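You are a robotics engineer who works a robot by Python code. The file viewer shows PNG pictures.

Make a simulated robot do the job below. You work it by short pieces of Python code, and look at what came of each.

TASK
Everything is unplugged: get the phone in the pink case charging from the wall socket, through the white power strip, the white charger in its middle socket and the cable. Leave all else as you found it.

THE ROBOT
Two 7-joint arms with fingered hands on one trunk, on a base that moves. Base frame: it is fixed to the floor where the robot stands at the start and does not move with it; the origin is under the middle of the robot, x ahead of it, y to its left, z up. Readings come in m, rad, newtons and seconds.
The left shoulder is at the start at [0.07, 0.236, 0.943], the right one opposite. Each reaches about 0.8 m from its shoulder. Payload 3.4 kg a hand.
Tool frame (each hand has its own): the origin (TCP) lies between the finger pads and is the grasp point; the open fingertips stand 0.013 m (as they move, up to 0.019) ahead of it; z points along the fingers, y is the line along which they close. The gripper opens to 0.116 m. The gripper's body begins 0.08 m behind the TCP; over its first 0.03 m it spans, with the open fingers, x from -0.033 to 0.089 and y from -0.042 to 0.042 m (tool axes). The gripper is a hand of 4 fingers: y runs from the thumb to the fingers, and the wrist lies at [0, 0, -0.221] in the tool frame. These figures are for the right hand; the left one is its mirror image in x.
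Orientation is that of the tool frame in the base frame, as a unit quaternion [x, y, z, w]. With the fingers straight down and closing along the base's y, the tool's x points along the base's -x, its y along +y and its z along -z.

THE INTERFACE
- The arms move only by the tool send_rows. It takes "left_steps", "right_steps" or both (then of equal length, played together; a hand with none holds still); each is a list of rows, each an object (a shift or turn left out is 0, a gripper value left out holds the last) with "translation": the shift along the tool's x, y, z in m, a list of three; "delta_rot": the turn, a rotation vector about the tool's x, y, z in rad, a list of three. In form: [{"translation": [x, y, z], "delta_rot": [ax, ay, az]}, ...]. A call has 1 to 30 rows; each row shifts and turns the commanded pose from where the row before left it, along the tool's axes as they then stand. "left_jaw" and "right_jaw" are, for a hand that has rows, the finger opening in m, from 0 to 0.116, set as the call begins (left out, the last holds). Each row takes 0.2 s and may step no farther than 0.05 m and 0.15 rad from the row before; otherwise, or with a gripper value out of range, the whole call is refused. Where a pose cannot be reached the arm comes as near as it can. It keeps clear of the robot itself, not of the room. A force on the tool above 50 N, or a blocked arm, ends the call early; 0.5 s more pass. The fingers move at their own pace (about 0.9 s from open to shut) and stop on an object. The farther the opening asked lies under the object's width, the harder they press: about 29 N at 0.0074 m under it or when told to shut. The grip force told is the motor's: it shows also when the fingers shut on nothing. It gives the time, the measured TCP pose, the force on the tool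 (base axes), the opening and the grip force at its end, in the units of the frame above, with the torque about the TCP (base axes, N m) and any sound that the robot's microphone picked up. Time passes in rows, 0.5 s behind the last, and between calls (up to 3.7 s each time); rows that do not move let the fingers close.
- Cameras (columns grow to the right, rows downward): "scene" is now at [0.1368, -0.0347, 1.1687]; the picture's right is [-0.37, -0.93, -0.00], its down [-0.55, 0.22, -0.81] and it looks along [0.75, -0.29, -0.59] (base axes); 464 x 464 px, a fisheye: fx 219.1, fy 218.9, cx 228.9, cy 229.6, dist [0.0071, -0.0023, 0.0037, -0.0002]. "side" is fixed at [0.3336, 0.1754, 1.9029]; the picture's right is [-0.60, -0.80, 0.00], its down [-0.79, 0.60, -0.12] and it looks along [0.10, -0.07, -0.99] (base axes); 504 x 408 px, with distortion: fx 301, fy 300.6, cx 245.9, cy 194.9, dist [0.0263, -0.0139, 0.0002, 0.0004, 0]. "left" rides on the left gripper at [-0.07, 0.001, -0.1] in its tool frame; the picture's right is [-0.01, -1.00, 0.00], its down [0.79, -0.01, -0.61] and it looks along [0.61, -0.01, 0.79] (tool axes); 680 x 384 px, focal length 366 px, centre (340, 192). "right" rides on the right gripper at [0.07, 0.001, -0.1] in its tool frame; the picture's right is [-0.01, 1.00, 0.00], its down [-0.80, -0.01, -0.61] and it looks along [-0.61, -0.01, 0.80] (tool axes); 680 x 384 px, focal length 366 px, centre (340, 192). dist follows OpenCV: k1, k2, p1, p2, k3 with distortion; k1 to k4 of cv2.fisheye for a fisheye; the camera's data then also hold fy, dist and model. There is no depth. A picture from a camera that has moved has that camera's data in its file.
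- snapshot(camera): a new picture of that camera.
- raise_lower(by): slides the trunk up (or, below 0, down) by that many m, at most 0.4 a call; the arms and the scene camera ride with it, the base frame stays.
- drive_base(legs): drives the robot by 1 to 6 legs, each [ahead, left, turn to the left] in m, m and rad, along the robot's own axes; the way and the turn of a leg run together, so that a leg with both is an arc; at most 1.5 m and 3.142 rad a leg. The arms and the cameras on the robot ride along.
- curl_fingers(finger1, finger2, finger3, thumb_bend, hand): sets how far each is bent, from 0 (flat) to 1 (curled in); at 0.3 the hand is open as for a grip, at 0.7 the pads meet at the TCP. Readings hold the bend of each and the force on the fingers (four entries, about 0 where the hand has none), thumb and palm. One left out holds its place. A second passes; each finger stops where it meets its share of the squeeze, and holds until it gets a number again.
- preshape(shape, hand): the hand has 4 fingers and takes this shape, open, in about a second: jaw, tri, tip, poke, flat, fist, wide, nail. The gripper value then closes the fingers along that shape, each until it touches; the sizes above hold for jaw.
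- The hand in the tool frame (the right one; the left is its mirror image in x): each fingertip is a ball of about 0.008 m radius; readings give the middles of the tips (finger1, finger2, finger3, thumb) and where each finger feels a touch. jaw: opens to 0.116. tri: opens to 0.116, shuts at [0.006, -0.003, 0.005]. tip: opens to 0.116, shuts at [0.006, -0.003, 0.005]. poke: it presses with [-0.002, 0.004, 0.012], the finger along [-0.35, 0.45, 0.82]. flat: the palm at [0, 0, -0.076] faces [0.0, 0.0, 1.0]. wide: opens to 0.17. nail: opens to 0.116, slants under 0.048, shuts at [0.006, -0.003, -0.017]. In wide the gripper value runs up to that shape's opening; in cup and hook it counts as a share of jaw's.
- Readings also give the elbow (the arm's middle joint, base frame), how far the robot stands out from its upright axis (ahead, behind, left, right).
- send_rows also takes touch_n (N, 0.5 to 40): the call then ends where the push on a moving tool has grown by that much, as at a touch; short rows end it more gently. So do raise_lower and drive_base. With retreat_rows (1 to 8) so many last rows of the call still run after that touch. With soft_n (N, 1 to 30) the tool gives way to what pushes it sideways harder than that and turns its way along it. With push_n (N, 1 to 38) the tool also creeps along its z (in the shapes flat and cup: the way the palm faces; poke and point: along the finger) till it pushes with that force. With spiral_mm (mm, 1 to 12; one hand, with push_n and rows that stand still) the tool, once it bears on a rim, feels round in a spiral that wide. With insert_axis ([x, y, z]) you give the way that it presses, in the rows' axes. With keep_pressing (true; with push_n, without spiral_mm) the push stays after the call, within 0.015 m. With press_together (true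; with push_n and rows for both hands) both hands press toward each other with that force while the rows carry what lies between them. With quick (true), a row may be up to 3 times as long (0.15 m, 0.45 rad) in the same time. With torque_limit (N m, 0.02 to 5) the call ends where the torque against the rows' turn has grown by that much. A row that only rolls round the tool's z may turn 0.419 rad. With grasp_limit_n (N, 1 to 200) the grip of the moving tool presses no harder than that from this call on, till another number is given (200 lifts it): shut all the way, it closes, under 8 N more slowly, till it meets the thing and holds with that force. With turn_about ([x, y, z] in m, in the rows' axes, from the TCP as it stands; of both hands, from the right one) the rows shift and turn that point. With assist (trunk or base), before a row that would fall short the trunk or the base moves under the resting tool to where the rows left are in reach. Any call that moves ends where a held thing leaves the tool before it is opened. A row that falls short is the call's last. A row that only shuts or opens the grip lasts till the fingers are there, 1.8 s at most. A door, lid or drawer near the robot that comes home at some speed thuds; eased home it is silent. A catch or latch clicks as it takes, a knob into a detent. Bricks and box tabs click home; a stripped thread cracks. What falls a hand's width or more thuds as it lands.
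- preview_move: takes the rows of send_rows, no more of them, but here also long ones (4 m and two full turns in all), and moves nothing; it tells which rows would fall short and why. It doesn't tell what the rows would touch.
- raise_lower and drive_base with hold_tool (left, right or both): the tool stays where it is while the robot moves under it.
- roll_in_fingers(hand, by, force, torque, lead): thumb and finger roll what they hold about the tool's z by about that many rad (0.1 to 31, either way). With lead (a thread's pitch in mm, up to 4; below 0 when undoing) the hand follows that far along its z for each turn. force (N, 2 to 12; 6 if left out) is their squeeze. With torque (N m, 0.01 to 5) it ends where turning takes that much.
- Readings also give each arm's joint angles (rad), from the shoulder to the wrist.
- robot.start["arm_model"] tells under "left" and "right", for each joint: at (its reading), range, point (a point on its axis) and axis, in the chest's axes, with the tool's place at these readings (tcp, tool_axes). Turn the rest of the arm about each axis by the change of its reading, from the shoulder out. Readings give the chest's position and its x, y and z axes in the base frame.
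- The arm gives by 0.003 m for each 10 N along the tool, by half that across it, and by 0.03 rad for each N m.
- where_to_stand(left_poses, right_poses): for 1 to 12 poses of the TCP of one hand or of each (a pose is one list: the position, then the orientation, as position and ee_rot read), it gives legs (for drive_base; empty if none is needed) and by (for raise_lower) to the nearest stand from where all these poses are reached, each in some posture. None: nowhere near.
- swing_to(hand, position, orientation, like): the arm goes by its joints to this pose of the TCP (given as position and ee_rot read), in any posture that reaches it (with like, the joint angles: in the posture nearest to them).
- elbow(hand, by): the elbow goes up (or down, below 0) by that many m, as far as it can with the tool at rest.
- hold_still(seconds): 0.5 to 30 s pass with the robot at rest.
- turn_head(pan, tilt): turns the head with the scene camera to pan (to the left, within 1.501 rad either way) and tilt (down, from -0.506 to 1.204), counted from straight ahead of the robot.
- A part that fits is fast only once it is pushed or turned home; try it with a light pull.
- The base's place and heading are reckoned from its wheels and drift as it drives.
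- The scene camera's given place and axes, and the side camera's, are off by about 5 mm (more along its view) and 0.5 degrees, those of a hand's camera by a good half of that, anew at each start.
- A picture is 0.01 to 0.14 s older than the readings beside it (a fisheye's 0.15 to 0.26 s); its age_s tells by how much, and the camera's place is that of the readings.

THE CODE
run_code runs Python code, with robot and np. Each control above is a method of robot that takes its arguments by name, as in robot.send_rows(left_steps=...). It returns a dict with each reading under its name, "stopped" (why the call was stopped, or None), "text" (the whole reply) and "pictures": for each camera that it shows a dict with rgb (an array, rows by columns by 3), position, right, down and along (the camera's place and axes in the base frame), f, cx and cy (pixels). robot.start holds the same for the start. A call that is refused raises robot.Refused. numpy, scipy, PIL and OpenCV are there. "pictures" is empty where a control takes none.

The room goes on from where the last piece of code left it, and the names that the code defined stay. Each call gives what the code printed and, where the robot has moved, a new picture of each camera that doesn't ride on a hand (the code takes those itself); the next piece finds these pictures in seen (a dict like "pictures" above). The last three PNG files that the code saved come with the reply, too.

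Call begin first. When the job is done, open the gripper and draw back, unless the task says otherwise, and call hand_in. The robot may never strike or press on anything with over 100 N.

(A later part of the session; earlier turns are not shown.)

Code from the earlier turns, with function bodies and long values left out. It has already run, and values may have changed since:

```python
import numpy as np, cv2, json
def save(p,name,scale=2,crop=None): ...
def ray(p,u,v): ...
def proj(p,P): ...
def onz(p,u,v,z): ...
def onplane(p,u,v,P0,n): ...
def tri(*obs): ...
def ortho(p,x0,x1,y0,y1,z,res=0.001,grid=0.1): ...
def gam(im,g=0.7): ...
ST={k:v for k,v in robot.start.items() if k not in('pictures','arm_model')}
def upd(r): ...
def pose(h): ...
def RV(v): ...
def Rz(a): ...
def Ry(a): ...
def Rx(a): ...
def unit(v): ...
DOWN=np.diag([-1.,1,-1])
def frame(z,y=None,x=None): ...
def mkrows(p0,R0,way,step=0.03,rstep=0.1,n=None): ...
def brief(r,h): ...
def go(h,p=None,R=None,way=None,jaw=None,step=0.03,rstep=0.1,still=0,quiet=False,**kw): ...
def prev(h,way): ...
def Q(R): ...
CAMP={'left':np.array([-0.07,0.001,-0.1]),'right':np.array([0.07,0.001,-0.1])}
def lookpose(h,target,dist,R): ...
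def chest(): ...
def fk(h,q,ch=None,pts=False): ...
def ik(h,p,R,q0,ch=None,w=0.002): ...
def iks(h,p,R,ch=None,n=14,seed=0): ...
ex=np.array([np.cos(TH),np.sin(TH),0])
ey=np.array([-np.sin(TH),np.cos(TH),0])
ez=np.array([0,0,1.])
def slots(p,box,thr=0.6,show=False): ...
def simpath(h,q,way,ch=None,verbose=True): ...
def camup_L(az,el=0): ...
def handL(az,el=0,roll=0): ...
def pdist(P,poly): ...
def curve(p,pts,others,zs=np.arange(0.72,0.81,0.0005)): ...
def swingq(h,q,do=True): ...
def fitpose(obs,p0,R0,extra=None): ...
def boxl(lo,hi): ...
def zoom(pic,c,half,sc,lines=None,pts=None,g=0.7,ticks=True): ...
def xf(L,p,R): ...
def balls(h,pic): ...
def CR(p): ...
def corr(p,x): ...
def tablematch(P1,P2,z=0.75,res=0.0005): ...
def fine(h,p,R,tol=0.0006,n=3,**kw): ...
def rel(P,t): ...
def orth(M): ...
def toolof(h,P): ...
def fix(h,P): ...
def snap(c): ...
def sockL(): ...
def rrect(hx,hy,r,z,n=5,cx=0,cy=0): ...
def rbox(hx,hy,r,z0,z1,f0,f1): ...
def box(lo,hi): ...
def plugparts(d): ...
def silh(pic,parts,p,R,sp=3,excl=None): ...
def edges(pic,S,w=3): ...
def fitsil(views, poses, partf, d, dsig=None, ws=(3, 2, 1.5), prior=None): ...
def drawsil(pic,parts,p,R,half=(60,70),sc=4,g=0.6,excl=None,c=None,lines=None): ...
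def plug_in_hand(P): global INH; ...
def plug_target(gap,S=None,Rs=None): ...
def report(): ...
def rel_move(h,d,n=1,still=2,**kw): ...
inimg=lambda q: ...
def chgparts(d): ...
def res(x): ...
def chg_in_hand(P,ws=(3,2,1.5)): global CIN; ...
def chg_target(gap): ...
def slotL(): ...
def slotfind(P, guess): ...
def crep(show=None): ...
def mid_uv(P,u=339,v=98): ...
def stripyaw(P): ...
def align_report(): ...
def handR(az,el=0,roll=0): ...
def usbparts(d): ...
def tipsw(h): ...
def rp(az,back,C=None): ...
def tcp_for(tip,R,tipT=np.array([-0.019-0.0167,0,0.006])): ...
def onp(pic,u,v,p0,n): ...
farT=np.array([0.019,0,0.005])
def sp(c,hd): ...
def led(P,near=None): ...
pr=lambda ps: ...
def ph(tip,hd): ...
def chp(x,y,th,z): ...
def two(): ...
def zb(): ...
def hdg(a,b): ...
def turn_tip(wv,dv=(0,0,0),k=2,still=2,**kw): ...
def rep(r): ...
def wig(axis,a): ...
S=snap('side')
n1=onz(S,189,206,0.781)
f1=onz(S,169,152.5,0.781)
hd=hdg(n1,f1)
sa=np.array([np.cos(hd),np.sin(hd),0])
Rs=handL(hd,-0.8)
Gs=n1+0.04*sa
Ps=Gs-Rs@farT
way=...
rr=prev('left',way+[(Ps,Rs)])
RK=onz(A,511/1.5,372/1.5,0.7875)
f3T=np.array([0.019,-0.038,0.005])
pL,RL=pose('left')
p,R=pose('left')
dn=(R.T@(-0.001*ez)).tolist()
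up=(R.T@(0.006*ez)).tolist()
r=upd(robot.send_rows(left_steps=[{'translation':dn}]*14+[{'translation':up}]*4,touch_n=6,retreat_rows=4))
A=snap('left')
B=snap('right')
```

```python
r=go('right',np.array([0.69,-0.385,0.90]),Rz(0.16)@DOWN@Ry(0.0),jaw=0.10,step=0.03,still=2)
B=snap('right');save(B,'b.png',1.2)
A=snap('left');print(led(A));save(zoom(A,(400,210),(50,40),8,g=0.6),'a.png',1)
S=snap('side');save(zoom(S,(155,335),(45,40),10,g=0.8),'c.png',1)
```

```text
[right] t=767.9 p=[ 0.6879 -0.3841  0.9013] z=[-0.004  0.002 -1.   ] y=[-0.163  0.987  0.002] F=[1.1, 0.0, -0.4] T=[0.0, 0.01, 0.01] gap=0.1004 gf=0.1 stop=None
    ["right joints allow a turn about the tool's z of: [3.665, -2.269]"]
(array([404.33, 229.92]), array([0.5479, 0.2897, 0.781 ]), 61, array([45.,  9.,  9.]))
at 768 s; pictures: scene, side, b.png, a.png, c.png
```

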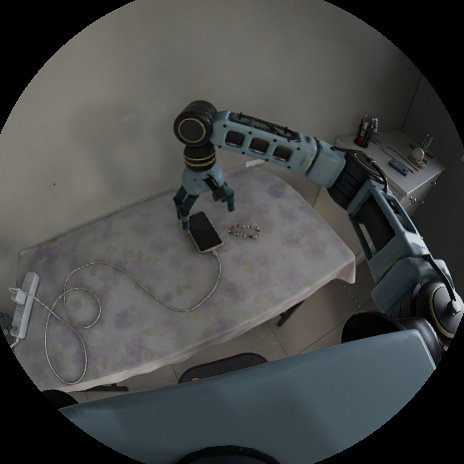

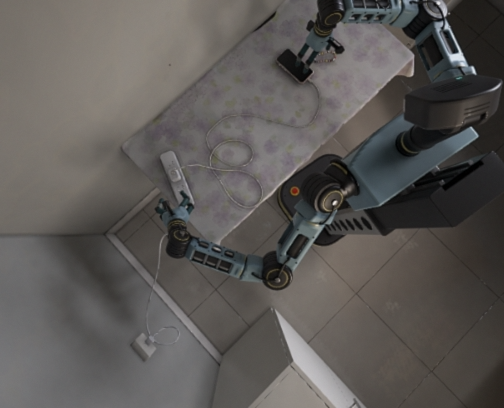

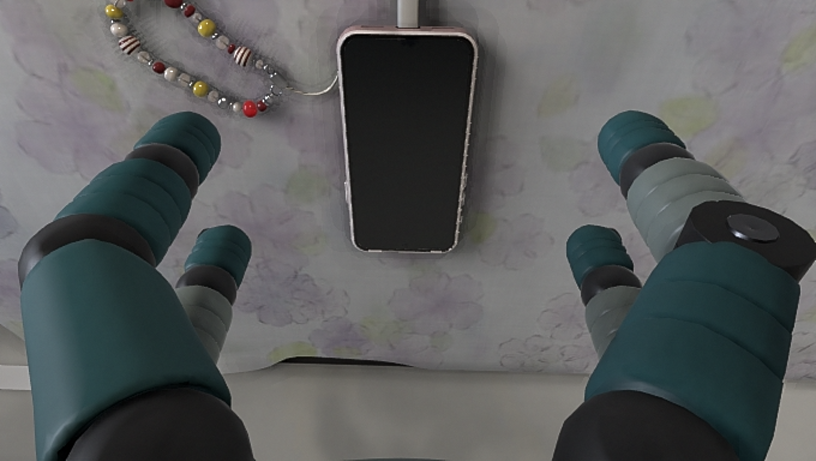

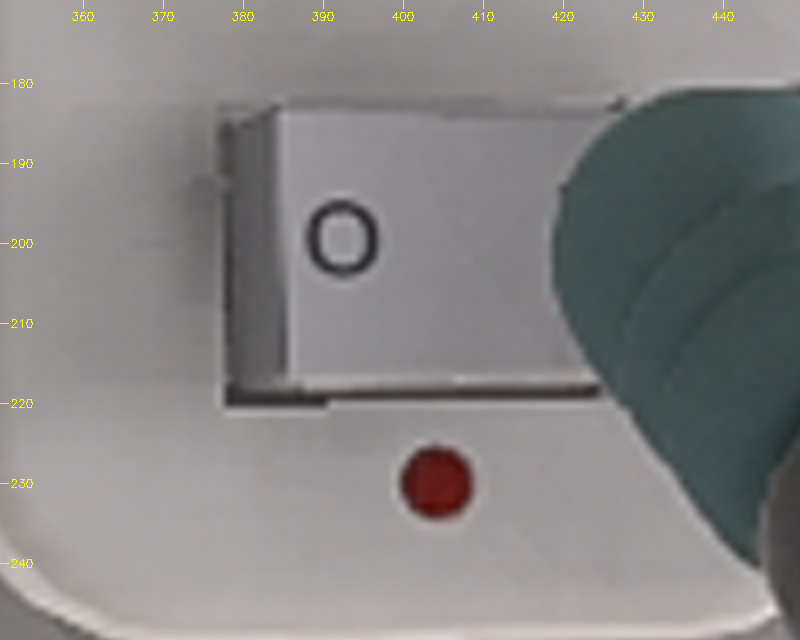

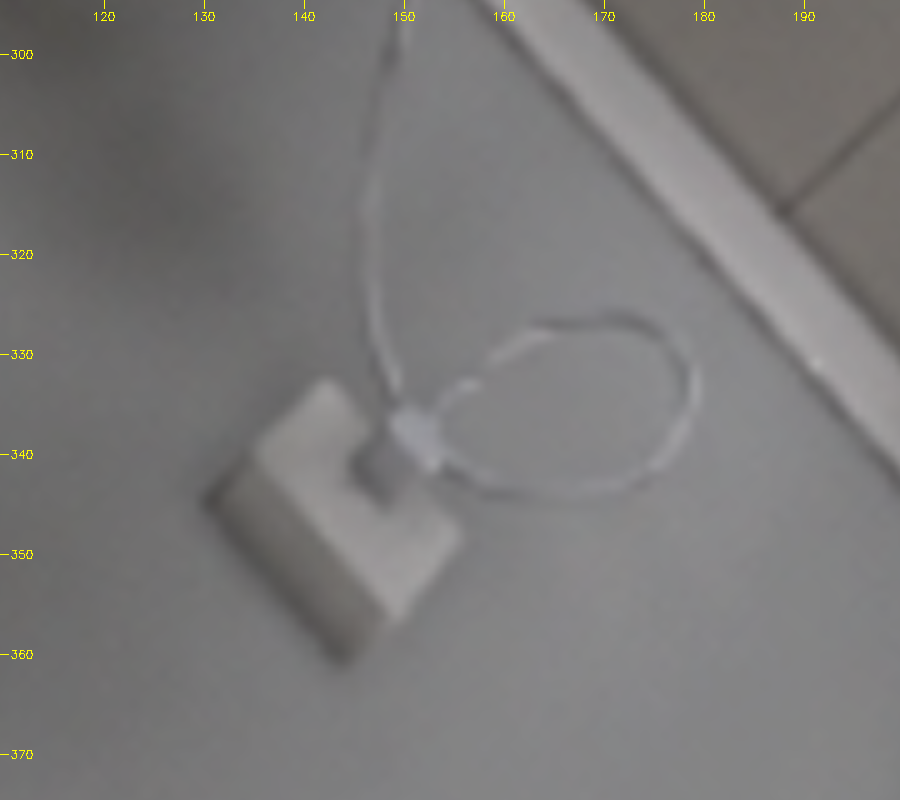

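```python
L=led(A)[1]
a=onz(A,513/1.5,20/1.5,0.779);b=onz(A,516/1.5,330/1.5,0.779);hd=hdg(b,a);print(hd)
hd=float(np.clip(hd,-0.35,-0.2));sa=np.array([np.cos(hd),np.sin(hd),0]);Rs=handL(hd,-0.8)
Gs=L+0.032*sa;Gs[2]=0.768;Ps=Gs-Rs@farT
r=go('left',way=[(pose('left')[0]+0.015*ez,Rs),(Ps+0.055*ez,Rs)],jaw=0.10,step=0.02)
r=go('left',Ps,Rs,step=0.012)
r=upd(robot.curl_fingers(finger2=0.7,finger3=0.7,hand='left'));brief(r,'left');print(ST['left_finger forces'])
p,R=pose('left');g=p+R@np.array([0.019,0,0.01]);dG=0.1114-0.011-0.032;print(g)
def sp(c,hd):
    Rr=handL(hd,-0.8);G=np.r_[c[0]-dG*np.cos(hd),c[1]-dG*np.sin(hd),g[2]+0.0003];return (G-Rr@np.array([0.019,0,0.01]),Rr)
way=[sp(np.array([0.645,0.225]),-0.15),sp(np.array([0.645,0.195]),0.04)]
rr=prev('left',way)
if 'every row' in rr['text']:
    for w in way:
        r=go('left',*w,step=0.006,rstep=0.03,touch_n=6,still=2);print(ST['left_mean force'],ST['left_finger forces'])
        if r['stopped']:break
A=snap('left');save(A,'a.png',1.2);print(led(A))
```

```text
-0.25209331596625084
[left] t=768.9 p=[0.5887 0.2806 0.8407] z=[ 0.671 -0.165 -0.723] y=[0.245 0.969 0.007] F=[0.3, 0.1, 0.0] T=[-0.01, 0.0, 0.01] gap=0.1 gf=0.1 stop=None
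    ["left joints allow a turn about the tool's z of: [0.524, -5.411]"]
[left] t=770.5 p=[0.5893 0.2793 0.7857] z=[ 0.672 -0.18  -0.718] y=[ 0.251  0.968 -0.008] F=[0.7, -1.6, 0.4] T=[-0.02, 0.0, 0.0] gap=0.1 gf=0.0 stop=None
    ["left joints allow a turn about the tool's z of: [0.524, -6.283]"]
[left] t=771.5 p=[0.589  0.2793 0.7861] z=[ 0.672 -0.178 -0.718] y=[ 0.25   0.968 -0.006] F=[-0.6, 0.6, 0.9] T=[0.0, 0.02, 0.0] gap=0.1003 gf=7.0 stop=None
[0.0, 7.2, 7.1, 0.0, 0.0, 0.0]
[0.5825 0.2809 0.7657]
2 every row is in reach
left fingertips at the last pose, as now bent (base frame): [[0.599, 0.251, 0.796], [0.575, 0.225, 0.767], [0.578, 0.16, 0.767], [0.604, 0.135, 0.796]]
[left] t=773.9 p=[0.5849 0.232  0.7868] z=[ 0.692 -0.101 -0.714] y=[ 0.143  0.99  -0.002] F=[0.4, 1.8, 0.1] T=[0.0, 0.02, 0.06] gap=0.1003 gf=8.4 stop=None
    ["left joints allow a turn about the tool's z of: [0.698, -6.283]"]
[-0.12, 1.58, -0.04] [0.0, 8.8, 7.1, 0.0, 0.0, 0.0]
[left] t=776.1 p=[0.5819 0.1963 0.7865] z=[ 0.695  0.02  -0.719] y=[-0.027  1.     0.002] F=[-0.4, 1.8, 0.1] T=[0.0, -0.01, -0.04] gap=0.1003 gf=8.3 stop=None
    ["left joints allow a turn about the tool's z of: [2.618, -4.712]"]
[-0.06, 2.06, -0.15] [0.1, 9.0, 6.7, 0.0, 0.0, 0.0]
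(array([333.15, 294.02]), array([0.5406, 0.1948, 0.781 ]), 112, array([48.,  8.,  7.]))
at 776 s; pictures: scene, side, a.png
```

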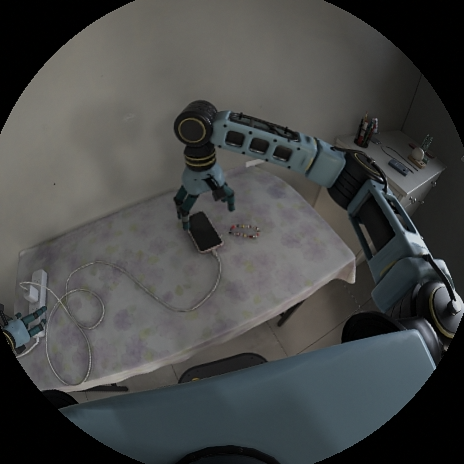

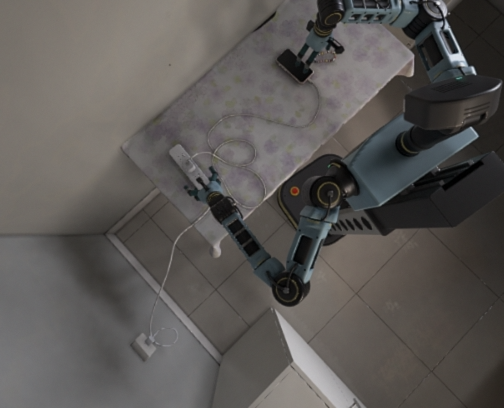

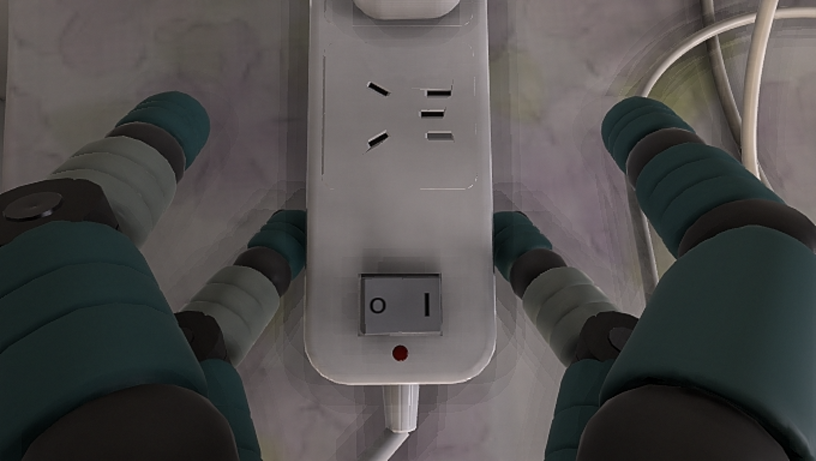

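```python
r=rel_move('left',0.001*ey-0.0005*ez,1,1)
r=upd(robot.curl_fingers(finger2=0.4,finger3=0.4,hand='left'))
upd(robot.hold_still(seconds=1.5));print(led(snap('left')))
pL,RL=pose('left')
r=go('left',way=[(pL+0.03*ez-0.03*RL[:,2],RL),(pL+0.13*ez-0.03*ex,RL)],step=0.025);print(led(snap('left')))
WS=np.array([0.22,0.756,0.62])
Rw=handL(1.7,-0.15);Pw=np.array([0.27,0.55,0.775])
way=[(np.array([0.50,0.33,0.92]),handL(0.7,-0.6)),(np.array([0.36,0.48,0.86]),handL(1.4,-0.3)),(Pw,Rw)]
rr=prev('left',way);simpath('left',ST['left_joint angles'],way)
```

```text
[left] t=777.3 p=[0.5824 0.1959 0.7846] z=[ 0.698  0.025 -0.716] y=[-0.03   1.     0.005] F=[0.3, 1.8, -0.5] T=[-0.05, -0.05, -0.02] gap=0.1003 gf=2.8 stop=None
    ["left joints allow a turn about the tool's z of: [2.618, -4.712]"]
None
[left] t=782.1 p=[0.5519 0.1942 0.9153] z=[ 0.695  0.025 -0.719] y=[-0.032  0.999  0.004] F=[0.2, -0.7, 0.9] T=[0.0, -0.02, 0.02] gap=0.1003 gf=0.0 stop=None
    ["left joints allow a turn about the tool's z of: [1.222, -4.712]"]
None
8 left hand would fall short: row 1, 2, 3, 4, 5, 6, 7, 8 (row 1: joint 2 at its end (1 is at the shoulder); short by 0.02 m and 0.087 rad; another posture of the arm reaches the last pose; with assist the robot looks for a place from which the rows are in reach)
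left fingertips at the last pose, as now bent (base frame): [[0.213, 0.549, 0.79], [0.219, 0.544, 0.753], [0.323, 0.558, 0.753], [0.328, 0.564, 0.791]]
[ 1.22  2.55 -1.58  2.33 -2.44  0.55 -0.39] margin 0.02 err 0.0167 elbow [0.1  0.13 1.14]
[ 1.58  2.55 -1.87  1.98 -2.84  0.85 -0.07] margin 0.02 err 0.0421 elbow [0.09 0.13 1.06]
[-1.13  1.86 -0.77  1.45 -2.79  1.07  1.81] margin 0.02 err 0.0421 elbow [0.36 0.21 1.08]
at 782 s; pictures: scene, side
```

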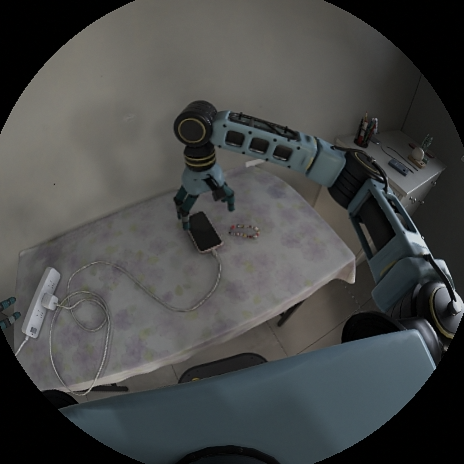

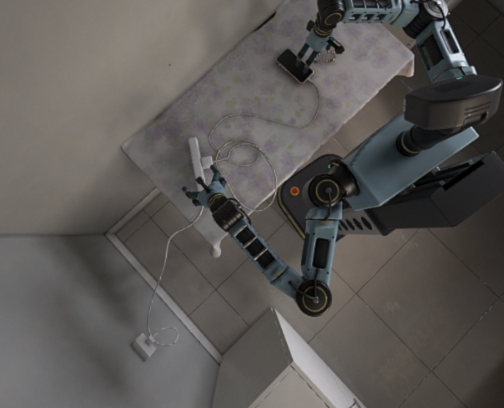

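```python
A=snap('left');save(A,'a.png',1.5)
S=snap('side');save(zoom(S,(225,175),(70,55),7,g=0.7),'c.png',1)
C=snap('scene');save(zoom(C,(65,325),(65,70),6,g=0.7),'b.png',1)
```

```text
at 782 s; pictures: a.png, c.png, b.png
```

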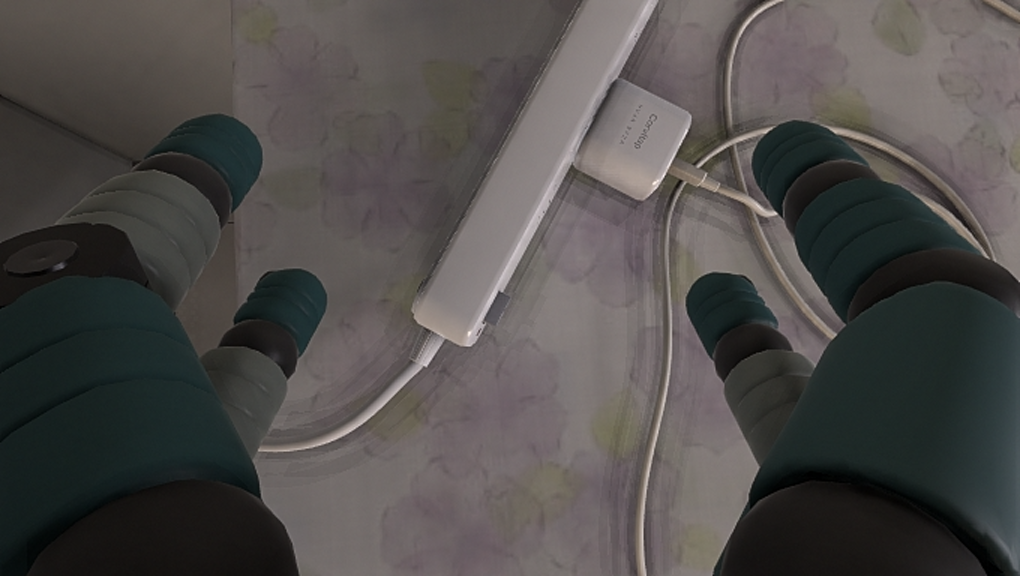

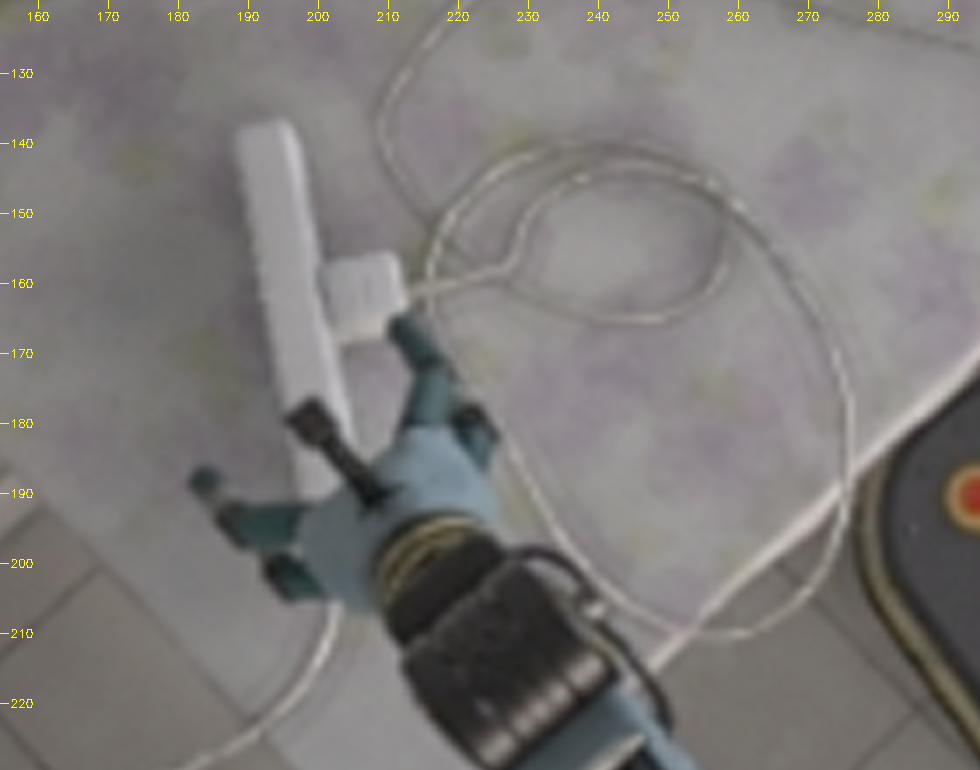

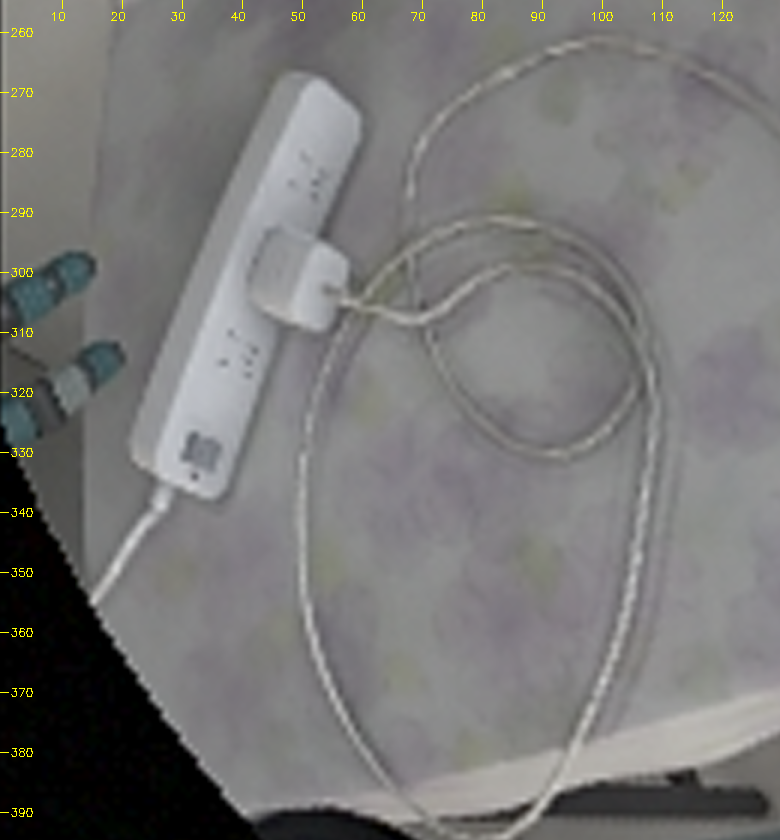

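```python
pics=[(k,v) for k,v in list(globals().items()) if isinstance(v,dict) and 'rgb' in v and v['rgb'].shape[1]==680]
WS=np.array([0.22,0.756,0.62]);good=[]
for k,v in pics:
    dvec=WS-np.array(v['position']);dd=np.linalg.norm(dvec)
    if dvec@np.array(v['along'])>0.5*dd:
        uv=proj(v,np.array([WS]))[0]
        if 0<uv[0]<680 and 0<uv[1]<384: good.append((dd,k,uv))
print([k for k,v in pics]);good.sort(key=lambda x:x[0]);print([(round(d_,2),k) for d_,k,_ in good])
G_=dict(pics);ims=[]
for dd,k,uv in good[:6]:
    h=int(0.085*366/dd);im=zoom(G_[k],uv,(h,h),max(1,round(250/h)),g=0.7,ticks=False);im=cv2.resize(im,(500,500));cv2.putText(im,k,(5,25),0,0.8,(255,255,0),2);ims.append(im)
while len(ims)<6:ims.append(np.zeros((500,500,3),np.uint8))
save(np.vstack([np.hstack(ims[:3]),np.hstack(ims[3:])]),'a.png',1)
```

```text
['A1', 'A2', 'A3', 'B1', 'B2', 'B3', 'C1', 'D1', 'D2', 'E1', 'E1b', 'Eb', 'E2', 'E3', 'a0', 'a1', 'E4', 'E5', 'E4c', 'E5c', 'E6', 'E7', 'E8', 'E9', 'F1', 'E3c', 'F2', 'F3', 'F4', 'F5', 'F6', 'F7', 'F8', 'G1', 'G2', 'G3', 'H1', 'H2', 'I1', 'I2', 'I3', 'B1c', 'B3c', 'I4', 'I5', 'I6', 'J1', 'J2', 'J3', 'J4', 'K1', 'K2', 'L1', 'M1', 'M1l', 'M2', 'M2l', 'M3', 'M3l', 'A', 'B', 'V1', 'V2', 'W1', 'W2', 'W3']
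[(np.float64(0.15), 'F6'), (np.float64(0.15), 'F7'), (np.float64(0.15), 'F5'), (np.float64(0.15), 'F4'), (np.float64(0.16), 'F3'), (np.float64(0.16), 'G1'), (np.float64(0.17), 'F2'), (np.float64(0.18), 'F8'), (np.float64(0.19), 'F1'), (np.float64(0.19), 'G2'), (np.float64(0.2), 'G3'), (np.float64(0.24), 'C1'), (np.float64(0.83), 'J3'), (np.float64(0.83), 'J2'), (np.float64(0.83), 'J4'), (np.float64(0.84), 'K1'), (np.float64(0.84), 'J1'), (np.float64(0.85), 'K2'), (np.float64(0.94), 'D1'), (np.float64(1.08), 'M1')]
at 782 s; pictures: a.png
```

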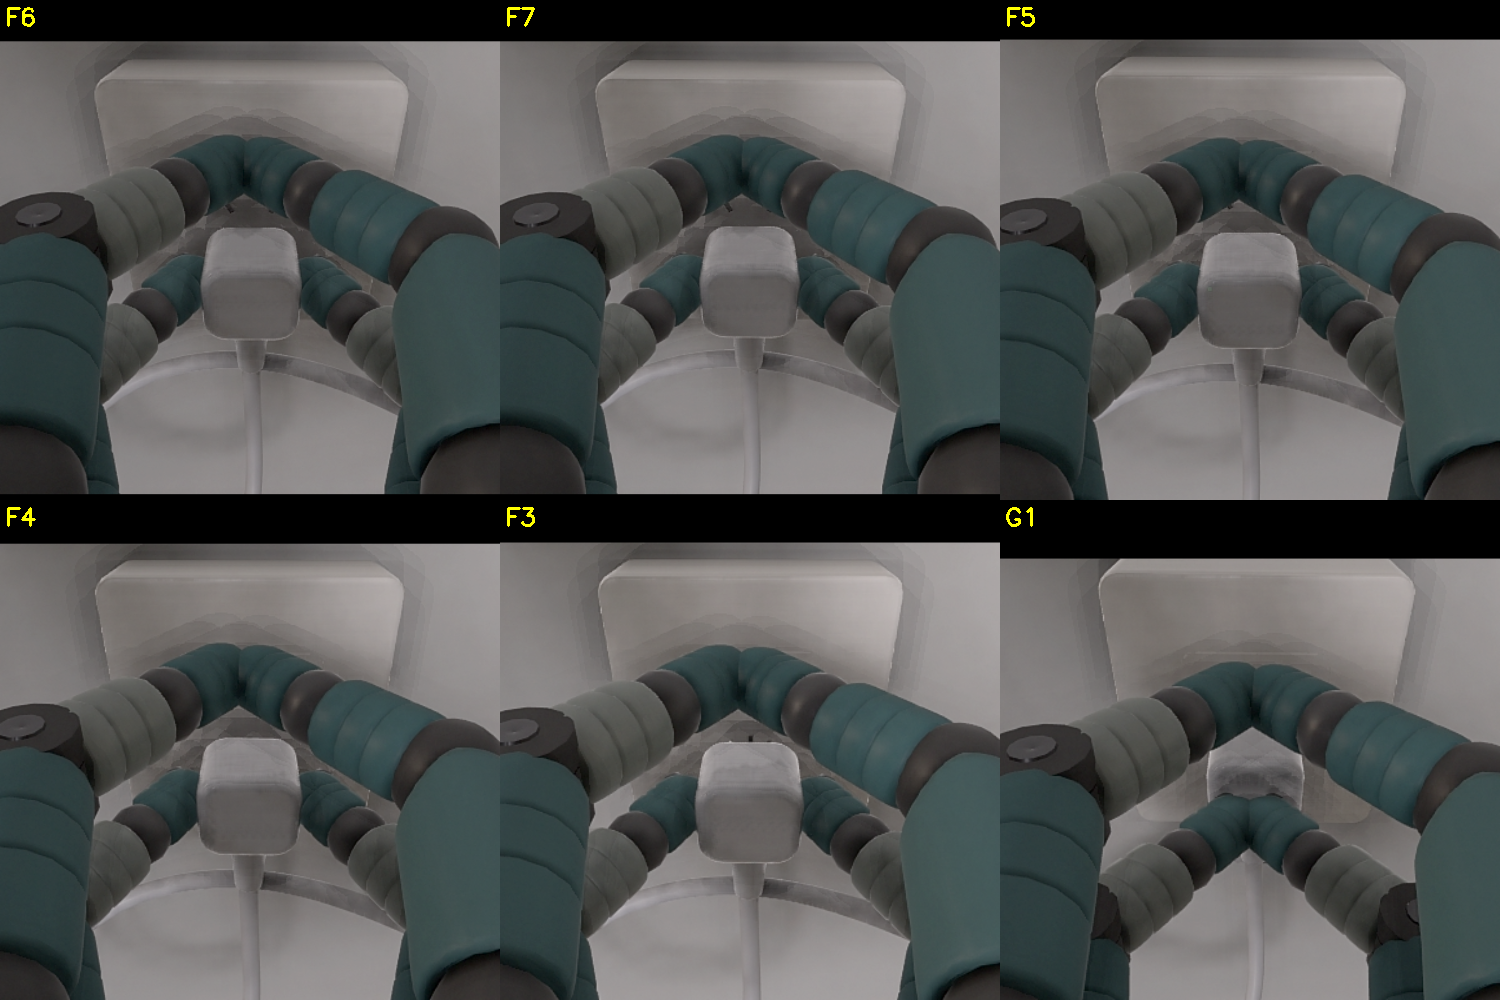

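```python
ims=[]
for k in ('C1','G2','G3'):
    v=G_[k];uv=proj(v,np.array([WS]))[0];dd=np.linalg.norm(WS-v['position']);h=int(0.07*366/dd)
    im=cv2.resize(zoom(v,uv,(h,h),5,g=0.7,ticks=False),(600,600));cv2.putText(im,k,(5,25),0,0.8,(255,255,0),2);ims.append(im)
save(np.hstack(ims),'a.png',1)
for k in ('A1','A2','A3','B1','B3','D1','D2','H1','H2','J1','K1','L1'):
    try:print(k,led(G_[k]))
    except Exception as e:print(k,e)
save(G_['A1'],'b.png',1.2)
```

```text
A1 (array([368.09, 331.09]), array([0.5484, 0.172 , 0.781 ]), 22, array([41., 10., 10.]))
A2 (array([365.48, 266.54]), array([0.5733, 0.3156, 0.781 ]), 48, array([43.,  9.,  8.]))
A3 (array([136.81,  58.21]), array([0.5492, 0.1722, 0.781 ]), 81, array([47., 12., 11.]))
B1 (array([ 70.23, 177.23]), array([ 0.655 , -0.4885,  0.781 ]), 124, array([66., 23., 24.]))
B3 None
D1 (array([327., 329.]), array([0.5432, 0.1674, 0.781 ]), 1, array([39., 19., 21.]))
D2 (array([362., 375.]), array([0.5447, 0.1681, 0.781 ]), 1, array([46., 25., 26.]))
H1 (array([314.68, 324.77]), array([0.5361, 0.2242, 0.781 ]), 22, array([41., 13., 12.]))
H2 (array([512.79, 224.21]), array([0.5391, 0.2222, 0.781 ]), 24, array([46., 11., 11.]))
J1 (array([588.74,  40.56]), array([0.5367, 0.2243, 0.781 ]), 27, array([59., 26., 25.]))
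K1 (array([538.69,  86.28]), array([0.5399, 0.2342, 0.781 ]), 29, array([52., 17., 17.]))
L1 None
at 782 s; pictures: a.png, b.png
```

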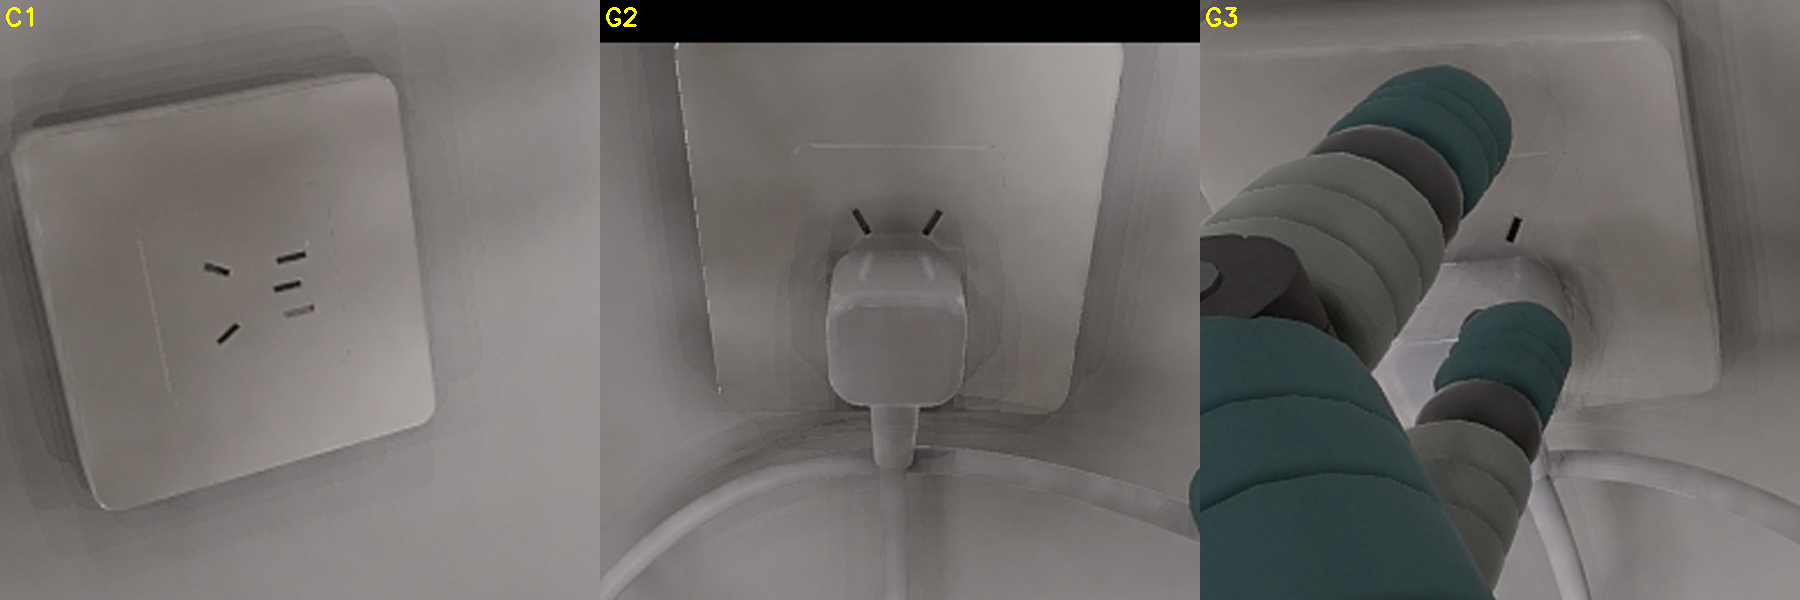

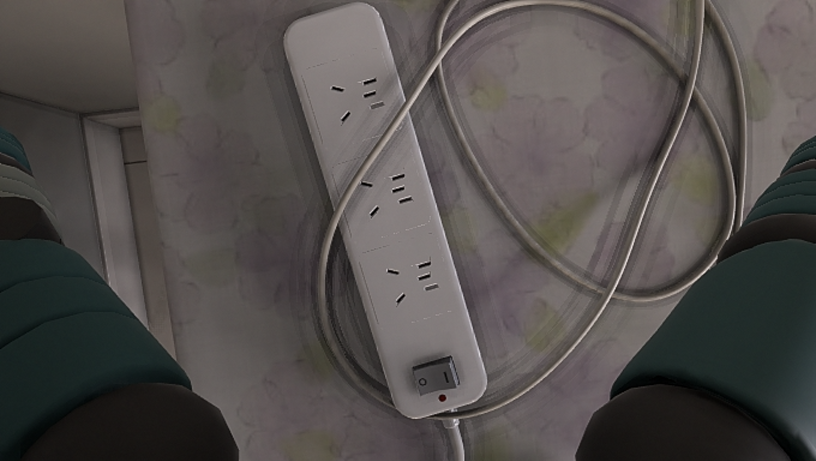

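```python
r=go('right',np.array([0.60,-0.42,1.0]),Rz(0.16)@DOWN@Ry(-0.3),step=0.03)
pL,RL=pose('left');r=go('left',np.array([0.60,0.05,1.02]),handL(-0.3,-0.6),step=0.03)
r=upd(robot.drive_base(legs=[[-0.065,0.20,0],[0,0,0.65]]));print(r['stopped'],ST['robot x, y, heading']);brief(r,'left');brief(r,'right')
print(ST['left_joint angles'],ST['left_elbow'])
Rw=handL(1.45,-0.15);Pw=np.array([0.19,0.60,0.72])
way=[(np.array([0.25,0.50,0.92]),handL(1.1,-0.4)),(Pw,Rw)]
rr=prev('left',way);simpath('left',ST['left_joint angles'],way)
```

```text
[right] t=783.7 p=[ 0.6024 -0.4204  0.9985] z=[ 0.299  0.049 -0.953] y=[-0.158  0.987  0.002] F=[-0.8, 0.4, 0.6] T=[0.03, 0.01, 0.01] gap=0.1004 gf=0.0 stop=None
    ["right joints allow a turn about the tool's z of: [3.316, -2.618]"]
[left] t=785.1 p=[0.5821 0.1138 0.975 ] z=[ 0.763 -0.128 -0.634] y=[ 0.159  0.987 -0.009] F=[0.1, 0.6, 0.3] T=[-0.01, 0.02, 0.0] gap=0.1003 gf=0.0 stop=None
    ['left hand out of reach, approached as far as the arm can: row 5 (row 5: joint 4 at its end (1 is at the shoulder); short by 0.027 m and 0.052 rad)', "left joints allow a turn about the tool's z of: [1.396, -4.887]"]
None [0.1527, -0.0895, 0.587]
[left] t=788.4 p=[0.2147 0.4549 0.9741] z=[ 0.691  0.348 -0.633] y=[-0.455  0.89  -0.007] F=[-0.3, 0.0, 0.4] T=[-0.02, 0.01, 0.0] gap=0.1003 gf=0.1 stop=None
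[right] t=788.4 p=[0.5462 0.037  0.9985] z=[ 0.211  0.212 -0.954] y=[-0.709  0.705 -0.   ] F=[0.5, 0.6, 0.3] T=[-0.04, 0.0, 0.03] gap=0.1004 gf=0.0 stop=None
[1.721, 2.436, -1.51, 2.513, -1.464, 0.873, -1.618] [-0.1836, 0.2058, 1.057]
6 left hand would fall short: row 1, 2, 3, 4, 5, 6 (row 1: joint 4 at its end (1 is at the shoulder); short by 0.025 m and 0.227 rad; another posture of the arm reaches the last pose; with assist the robot looks for a place from which the rows are in reach)
left fingertips at the last pose, as now bent (base frame): [[0.134, 0.614, 0.738], [0.139, 0.608, 0.7], [0.243, 0.595, 0.7], [0.249, 0.6, 0.738]]
[ 2.54  2.55 -2.51  2.49 -2.84  1.06 -0.93] margin 0.02 err 0.0407 elbow [-0.1   0.23  0.89]
[ 2.39  2.55 -2.55  1.9  -2.84  0.41 -0.88] margin 0.02 err 0.1097 elbow [-0.12  0.21  0.91]
at 788 s; pictures: scene, side
```

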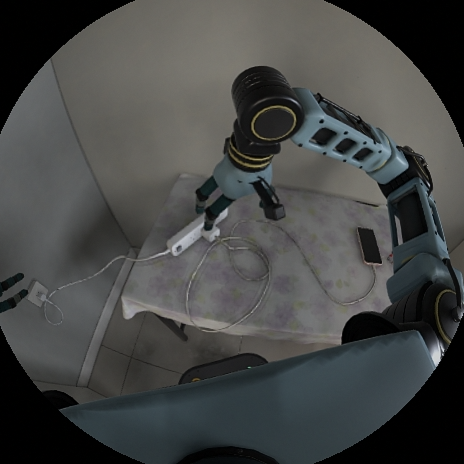

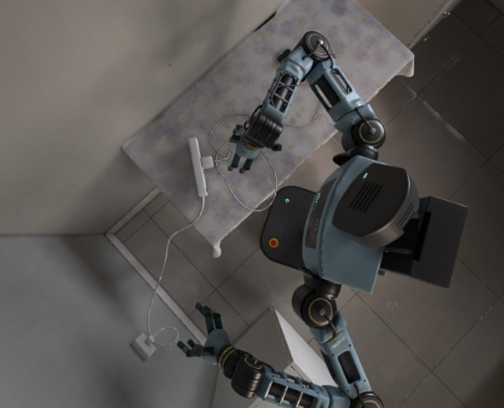

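```python
Rw=handL(1.45,-0.35);Pw=np.array([0.19,0.56,0.76])
o=iks('left',Pw,Rw,n=20)
print(ST['left_joint angles'])
for mg,q,e in o[:3]:
    print(q.round(2));swingq('left',q,do=False)
```

```text
0.4 [ 0.57  1.52 -1.5   2.12 -0.3  -1.44 -2.42] elbow [-0.05  0.39  1.05]
0.4 [-0.6   1.41 -0.27  2.12 -0.37 -1.39 -2.54] elbow [-0.07  0.37  1.03]
0.39 [-0.53  0.15  0.36  2.12 -0.65 -0.76  2.61] elbow [-0.04  0.13  0.84]
0.38 [-0.59  0.33  0.28  2.12  2.48  0.87 -0.34] elbow [-0.07  0.16  0.86]
0.35 [ 1.27  1.51 -2.22  2.12 -0.28 -1.45 -2.38] elbow [-0.04  0.39  1.06]
0.02 [-0.22 -0.38  0.69  2.12  2.83  0.48 -1.4 ] elbow [0.1  0.06 0.83]
0.02 [ 2.95  1.64  2.43  2.12 -0.32 -1.42 -2.46] elbow [-0.06  0.38  1.04]
0.02 [ 0.56  1.52 -1.5   2.12  2.84  1.44  0.73] elbow [-0.05  0.39  1.05]
0.02 [ 1.5  -0.38  2.46  2.12 -2.51  1.03  2.53] elbow [0.34 0.22 1.04]
0.02 [ 1.58 -0.27  2.55  2.12 -2.54  1.1   2.41] elbow [0.34 0.25 1.06]
0.02 [2.95 1.64 2.43 2.12 2.82 1.42 0.68] elbow [-0.06  0.38  1.04]
[1.721, 2.436, -1.51, 2.513, -1.464, 0.873, -1.618]
[ 0.57  1.52 -1.5   2.12 -0.3  -1.44 -2.42]
[0.214  0.4552 0.9755] [ 0.69  0.35 -0.63] [-0.56 -0.3  -0.77] [-0.1851  0.2075  1.0575] [0.0606 0.3784 1.1156]
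[0.2794 0.4548 0.9934] [ 0.85  0.25 -0.45] [-0.4  -0.24 -0.89] [-0.1744  0.2467  1.0924] [0.09   0.3984 1.0936]
[0.3238 0.4716 0.9999] [ 0.93  0.27 -0.27] [-0.19 -0.27 -0.94] [-0.1534  0.2863  1.1139] [0.1189 0.4118 1.0589]
[0.3425 0.5081 0.9801] [ 0.9   0.42 -0.15] [-0.   -0.32 -0.95] [-0.1262  0.3233  1.1198] [0.1437 0.4161 1.0126]
[0.3288 0.5501 0.9254] [ 0.76  0.64 -0.14] [ 0.11 -0.34 -0.93] [-0.097   0.3542  1.1098] [0.1611 0.4088 0.9571]
[0.2769 0.5741 0.8436] [ 0.49  0.84 -0.24] [ 0.11 -0.33 -0.94] [-0.0702  0.3759  1.0855] [0.1687 0.3882 0.8966]
[0.19 0.56 0.76] [ 0.11  0.93 -0.34] [-0.04 -0.34 -0.94] [-0.0495  0.3859  1.0501] [0.1649 0.3534 0.8359]
[-0.6   1.41 -0.27  2.12 -0.37 -1.39 -2.54]
[0.214  0.4552 0.9755] [ 0.69  0.35 -0.63] [-0.56 -0.3  -0.77] [-0.1851  0.2075  1.0575] [0.0606 0.3784 1.1156]
[0.2803 0.4558 0.998 ] [ 0.81  0.27 -0.52] [-0.51 -0.12 -0.85] [-0.168   0.2538  1.1275] [0.1012 0.3962 1.1138]
[0.3504 0.4503 1.0041] [ 0.91  0.2  -0.37] [-0.36 -0.06 -0.93] [-0.1285  0.3065  1.1617] [0.1491 0.4071 1.0858]
[0.3991 0.4597 0.99  ] [ 0.95  0.24 -0.2 ] [-0.18 -0.12 -0.98] [-0.0855  0.353   1.1562] [0.1886 0.4068 1.0343]
[0.4034 0.4971 0.9436] [ 0.88  0.46 -0.11] [-0.01 -0.22 -0.98] [-0.0563  0.382   1.1194] [0.2083 0.3953 0.9688]
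[0.3384 0.5452 0.8575] [ 0.62  0.76 -0.19] [ 0.05 -0.28 -0.96] [-0.0516  0.3867  1.0692] [0.2016 0.3762 0.8997]
[0.19 0.56 0.76] [ 0.11  0.93 -0.34] [-0.04 -0.34 -0.94] [-0.0725  0.3668  1.0266] [0.1649 0.3534 0.8359]
[-0.53  0.15  0.36  2.12 -0.65 -0.76  2.61]
[0.214  0.4552 0.9755] [ 0.69  0.35 -0.63] [-0.56 -0.3  -0.77] [-0.1851  0.2075  1.0575] [0.0606 0.3784 1.1156]
[0.336  0.4114 1.0136] [ 0.83  0.12 -0.54] [-0.31 -0.71 -0.64] [-0.1422  0.303   1.1174] [0.1513 0.3841 1.1327]
[0.4439 0.3165 1.047 ] [ 0.93 -0.22 -0.29] [-0.2  -0.98  0.08] [-0.067   0.3773  1.1028] [0.2374 0.3644 1.1115]
[0.4983 0.2709 1.1059] [ 0.94 -0.32  0.14] [-0.25 -0.35  0.9 ] [-0.0039  0.4008  1.0238] [0.2906 0.3414 1.0751]
[0.5015 0.3574 1.1251] [0.89 0.07 0.45] [-0.34  0.76  0.56] [0.0181 0.359  0.922 ] [0.3045 0.3419 1.025 ]
[0.4185 0.5151 0.9983] [0.67 0.7  0.25] [-0.44  0.65 -0.63] [-0.0019  0.2591  0.8482] [0.2693 0.361  0.9428]
[0.19 0.56 0.76] [ 0.11  0.93 -0.34] [-0.04 -0.34 -0.94] [-0.0395  0.1273  0.8387] [0.1649 0.3534 0.8359]
at 788 s; pictures: none, as the robot has not moved
```

```python
swingq('left',o[0][1])
A=snap('left');save(A,'a.png',1.5);uv=proj(A,np.array([WS]))[0];save(zoom(A,uv+[0,15],(80,65),6,g=0.7),'b.png',1)
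```

```text
[left] t=791.1 p=[0.1906 0.5613 0.7604] z=[ 0.117  0.932 -0.344] y=[-0.992  0.125  0.001] F=[-0.9, 0.6, 0.4] T=[-0.01, -0.03, 0.0] gap=0.1009 gf=0.1 stop=None
[0.677, 1.529, -1.613, 2.119, -0.298, -1.435, -2.407] [-0.047, 0.3837, 1.054]
at 791 s; pictures: scene, side, a.png, b.png
```

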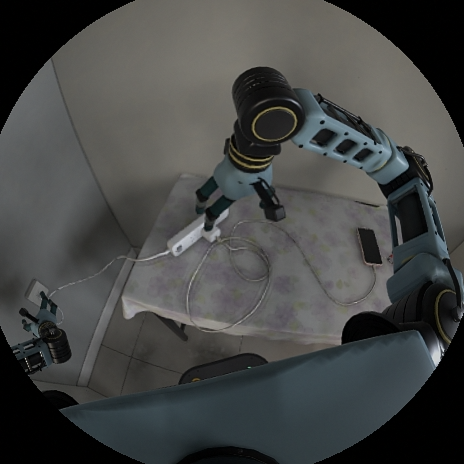

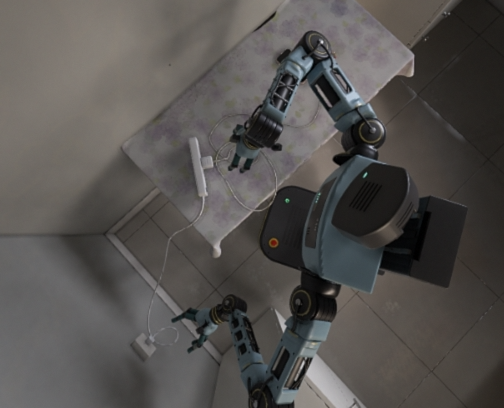

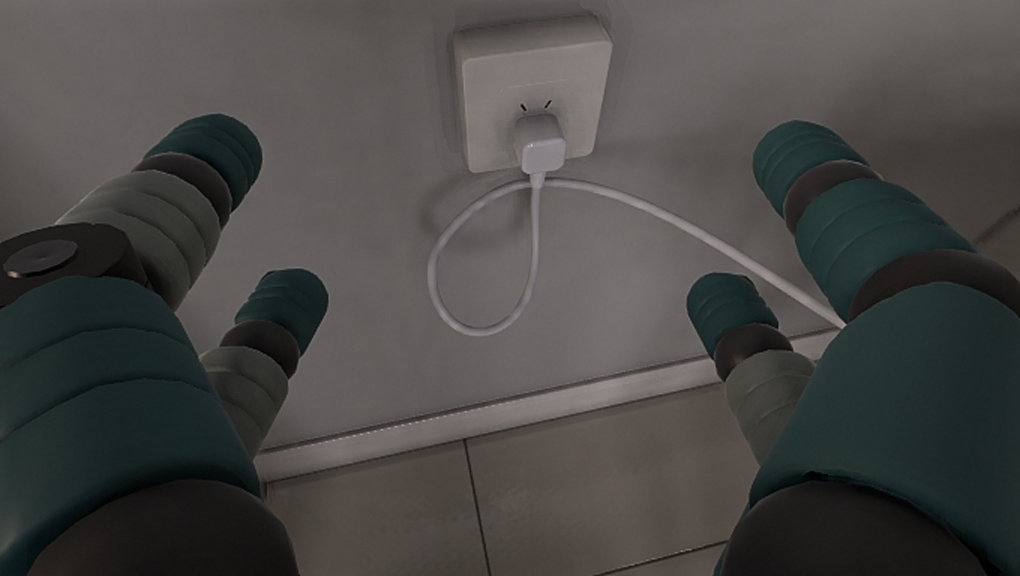

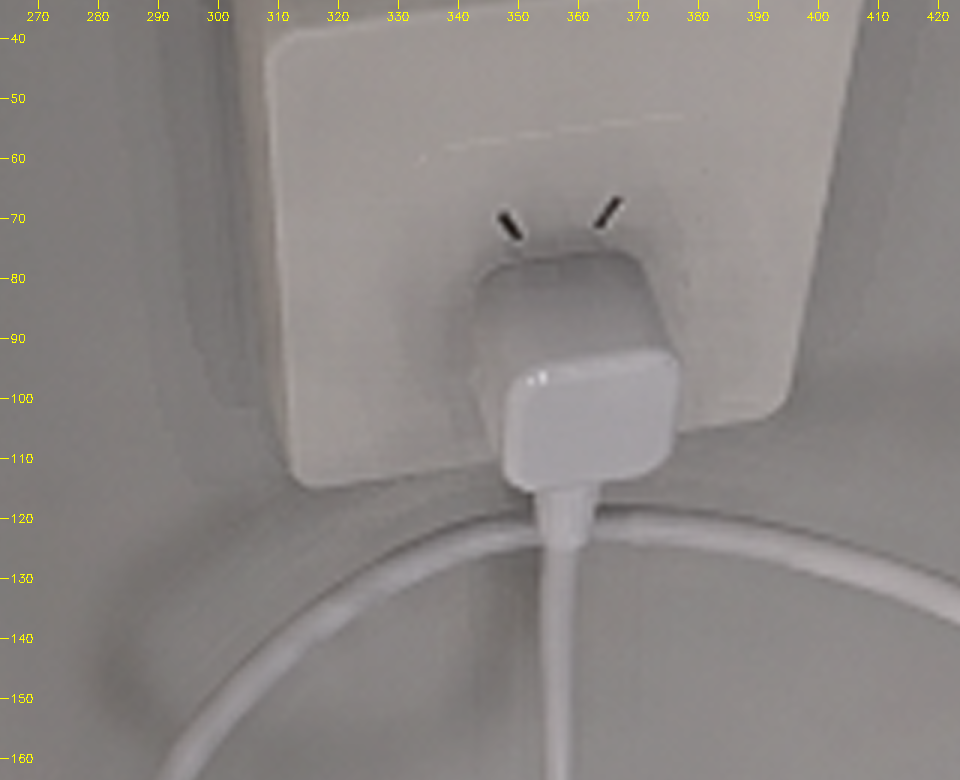

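```python
Rw=handL(1.5,-0.9);cam=np.array([0.225,0.712,0.835]);Pw=cam-Rw@CAMP['left'];print(Pw)
rr=prev('left',[(Pw,Rw)])
if 'every row' in rr['text']:
    r=go('left',Pw,Rw,step=0.015,rstep=0.07,still=3,touch_n=5)
A=snap('left');save(A,'a.png',1.5);uv=proj(A,np.array([WS]))[0];save(zoom(A,uv+[0,10],(70,55),8,g=0.7),'b.png',1)
```

```text
[0.2265 0.7192 0.7132]
3 left hand would fall short: row 3 (row 3: joint 3, 7 at its end (1 is at the shoulder); short by 0.005 m and 0.017 rad; another posture of the arm reaches the last pose; with assist the robot looks for a place from which the rows are in reach)
left fingertips at the last pose, as now bent (base frame): [[0.169, 0.741, 0.72], [0.174, 0.711, 0.697], [0.276, 0.704, 0.697], [0.284, 0.733, 0.72]]
at 791 s; pictures: scene, side, a.png, b.png
```

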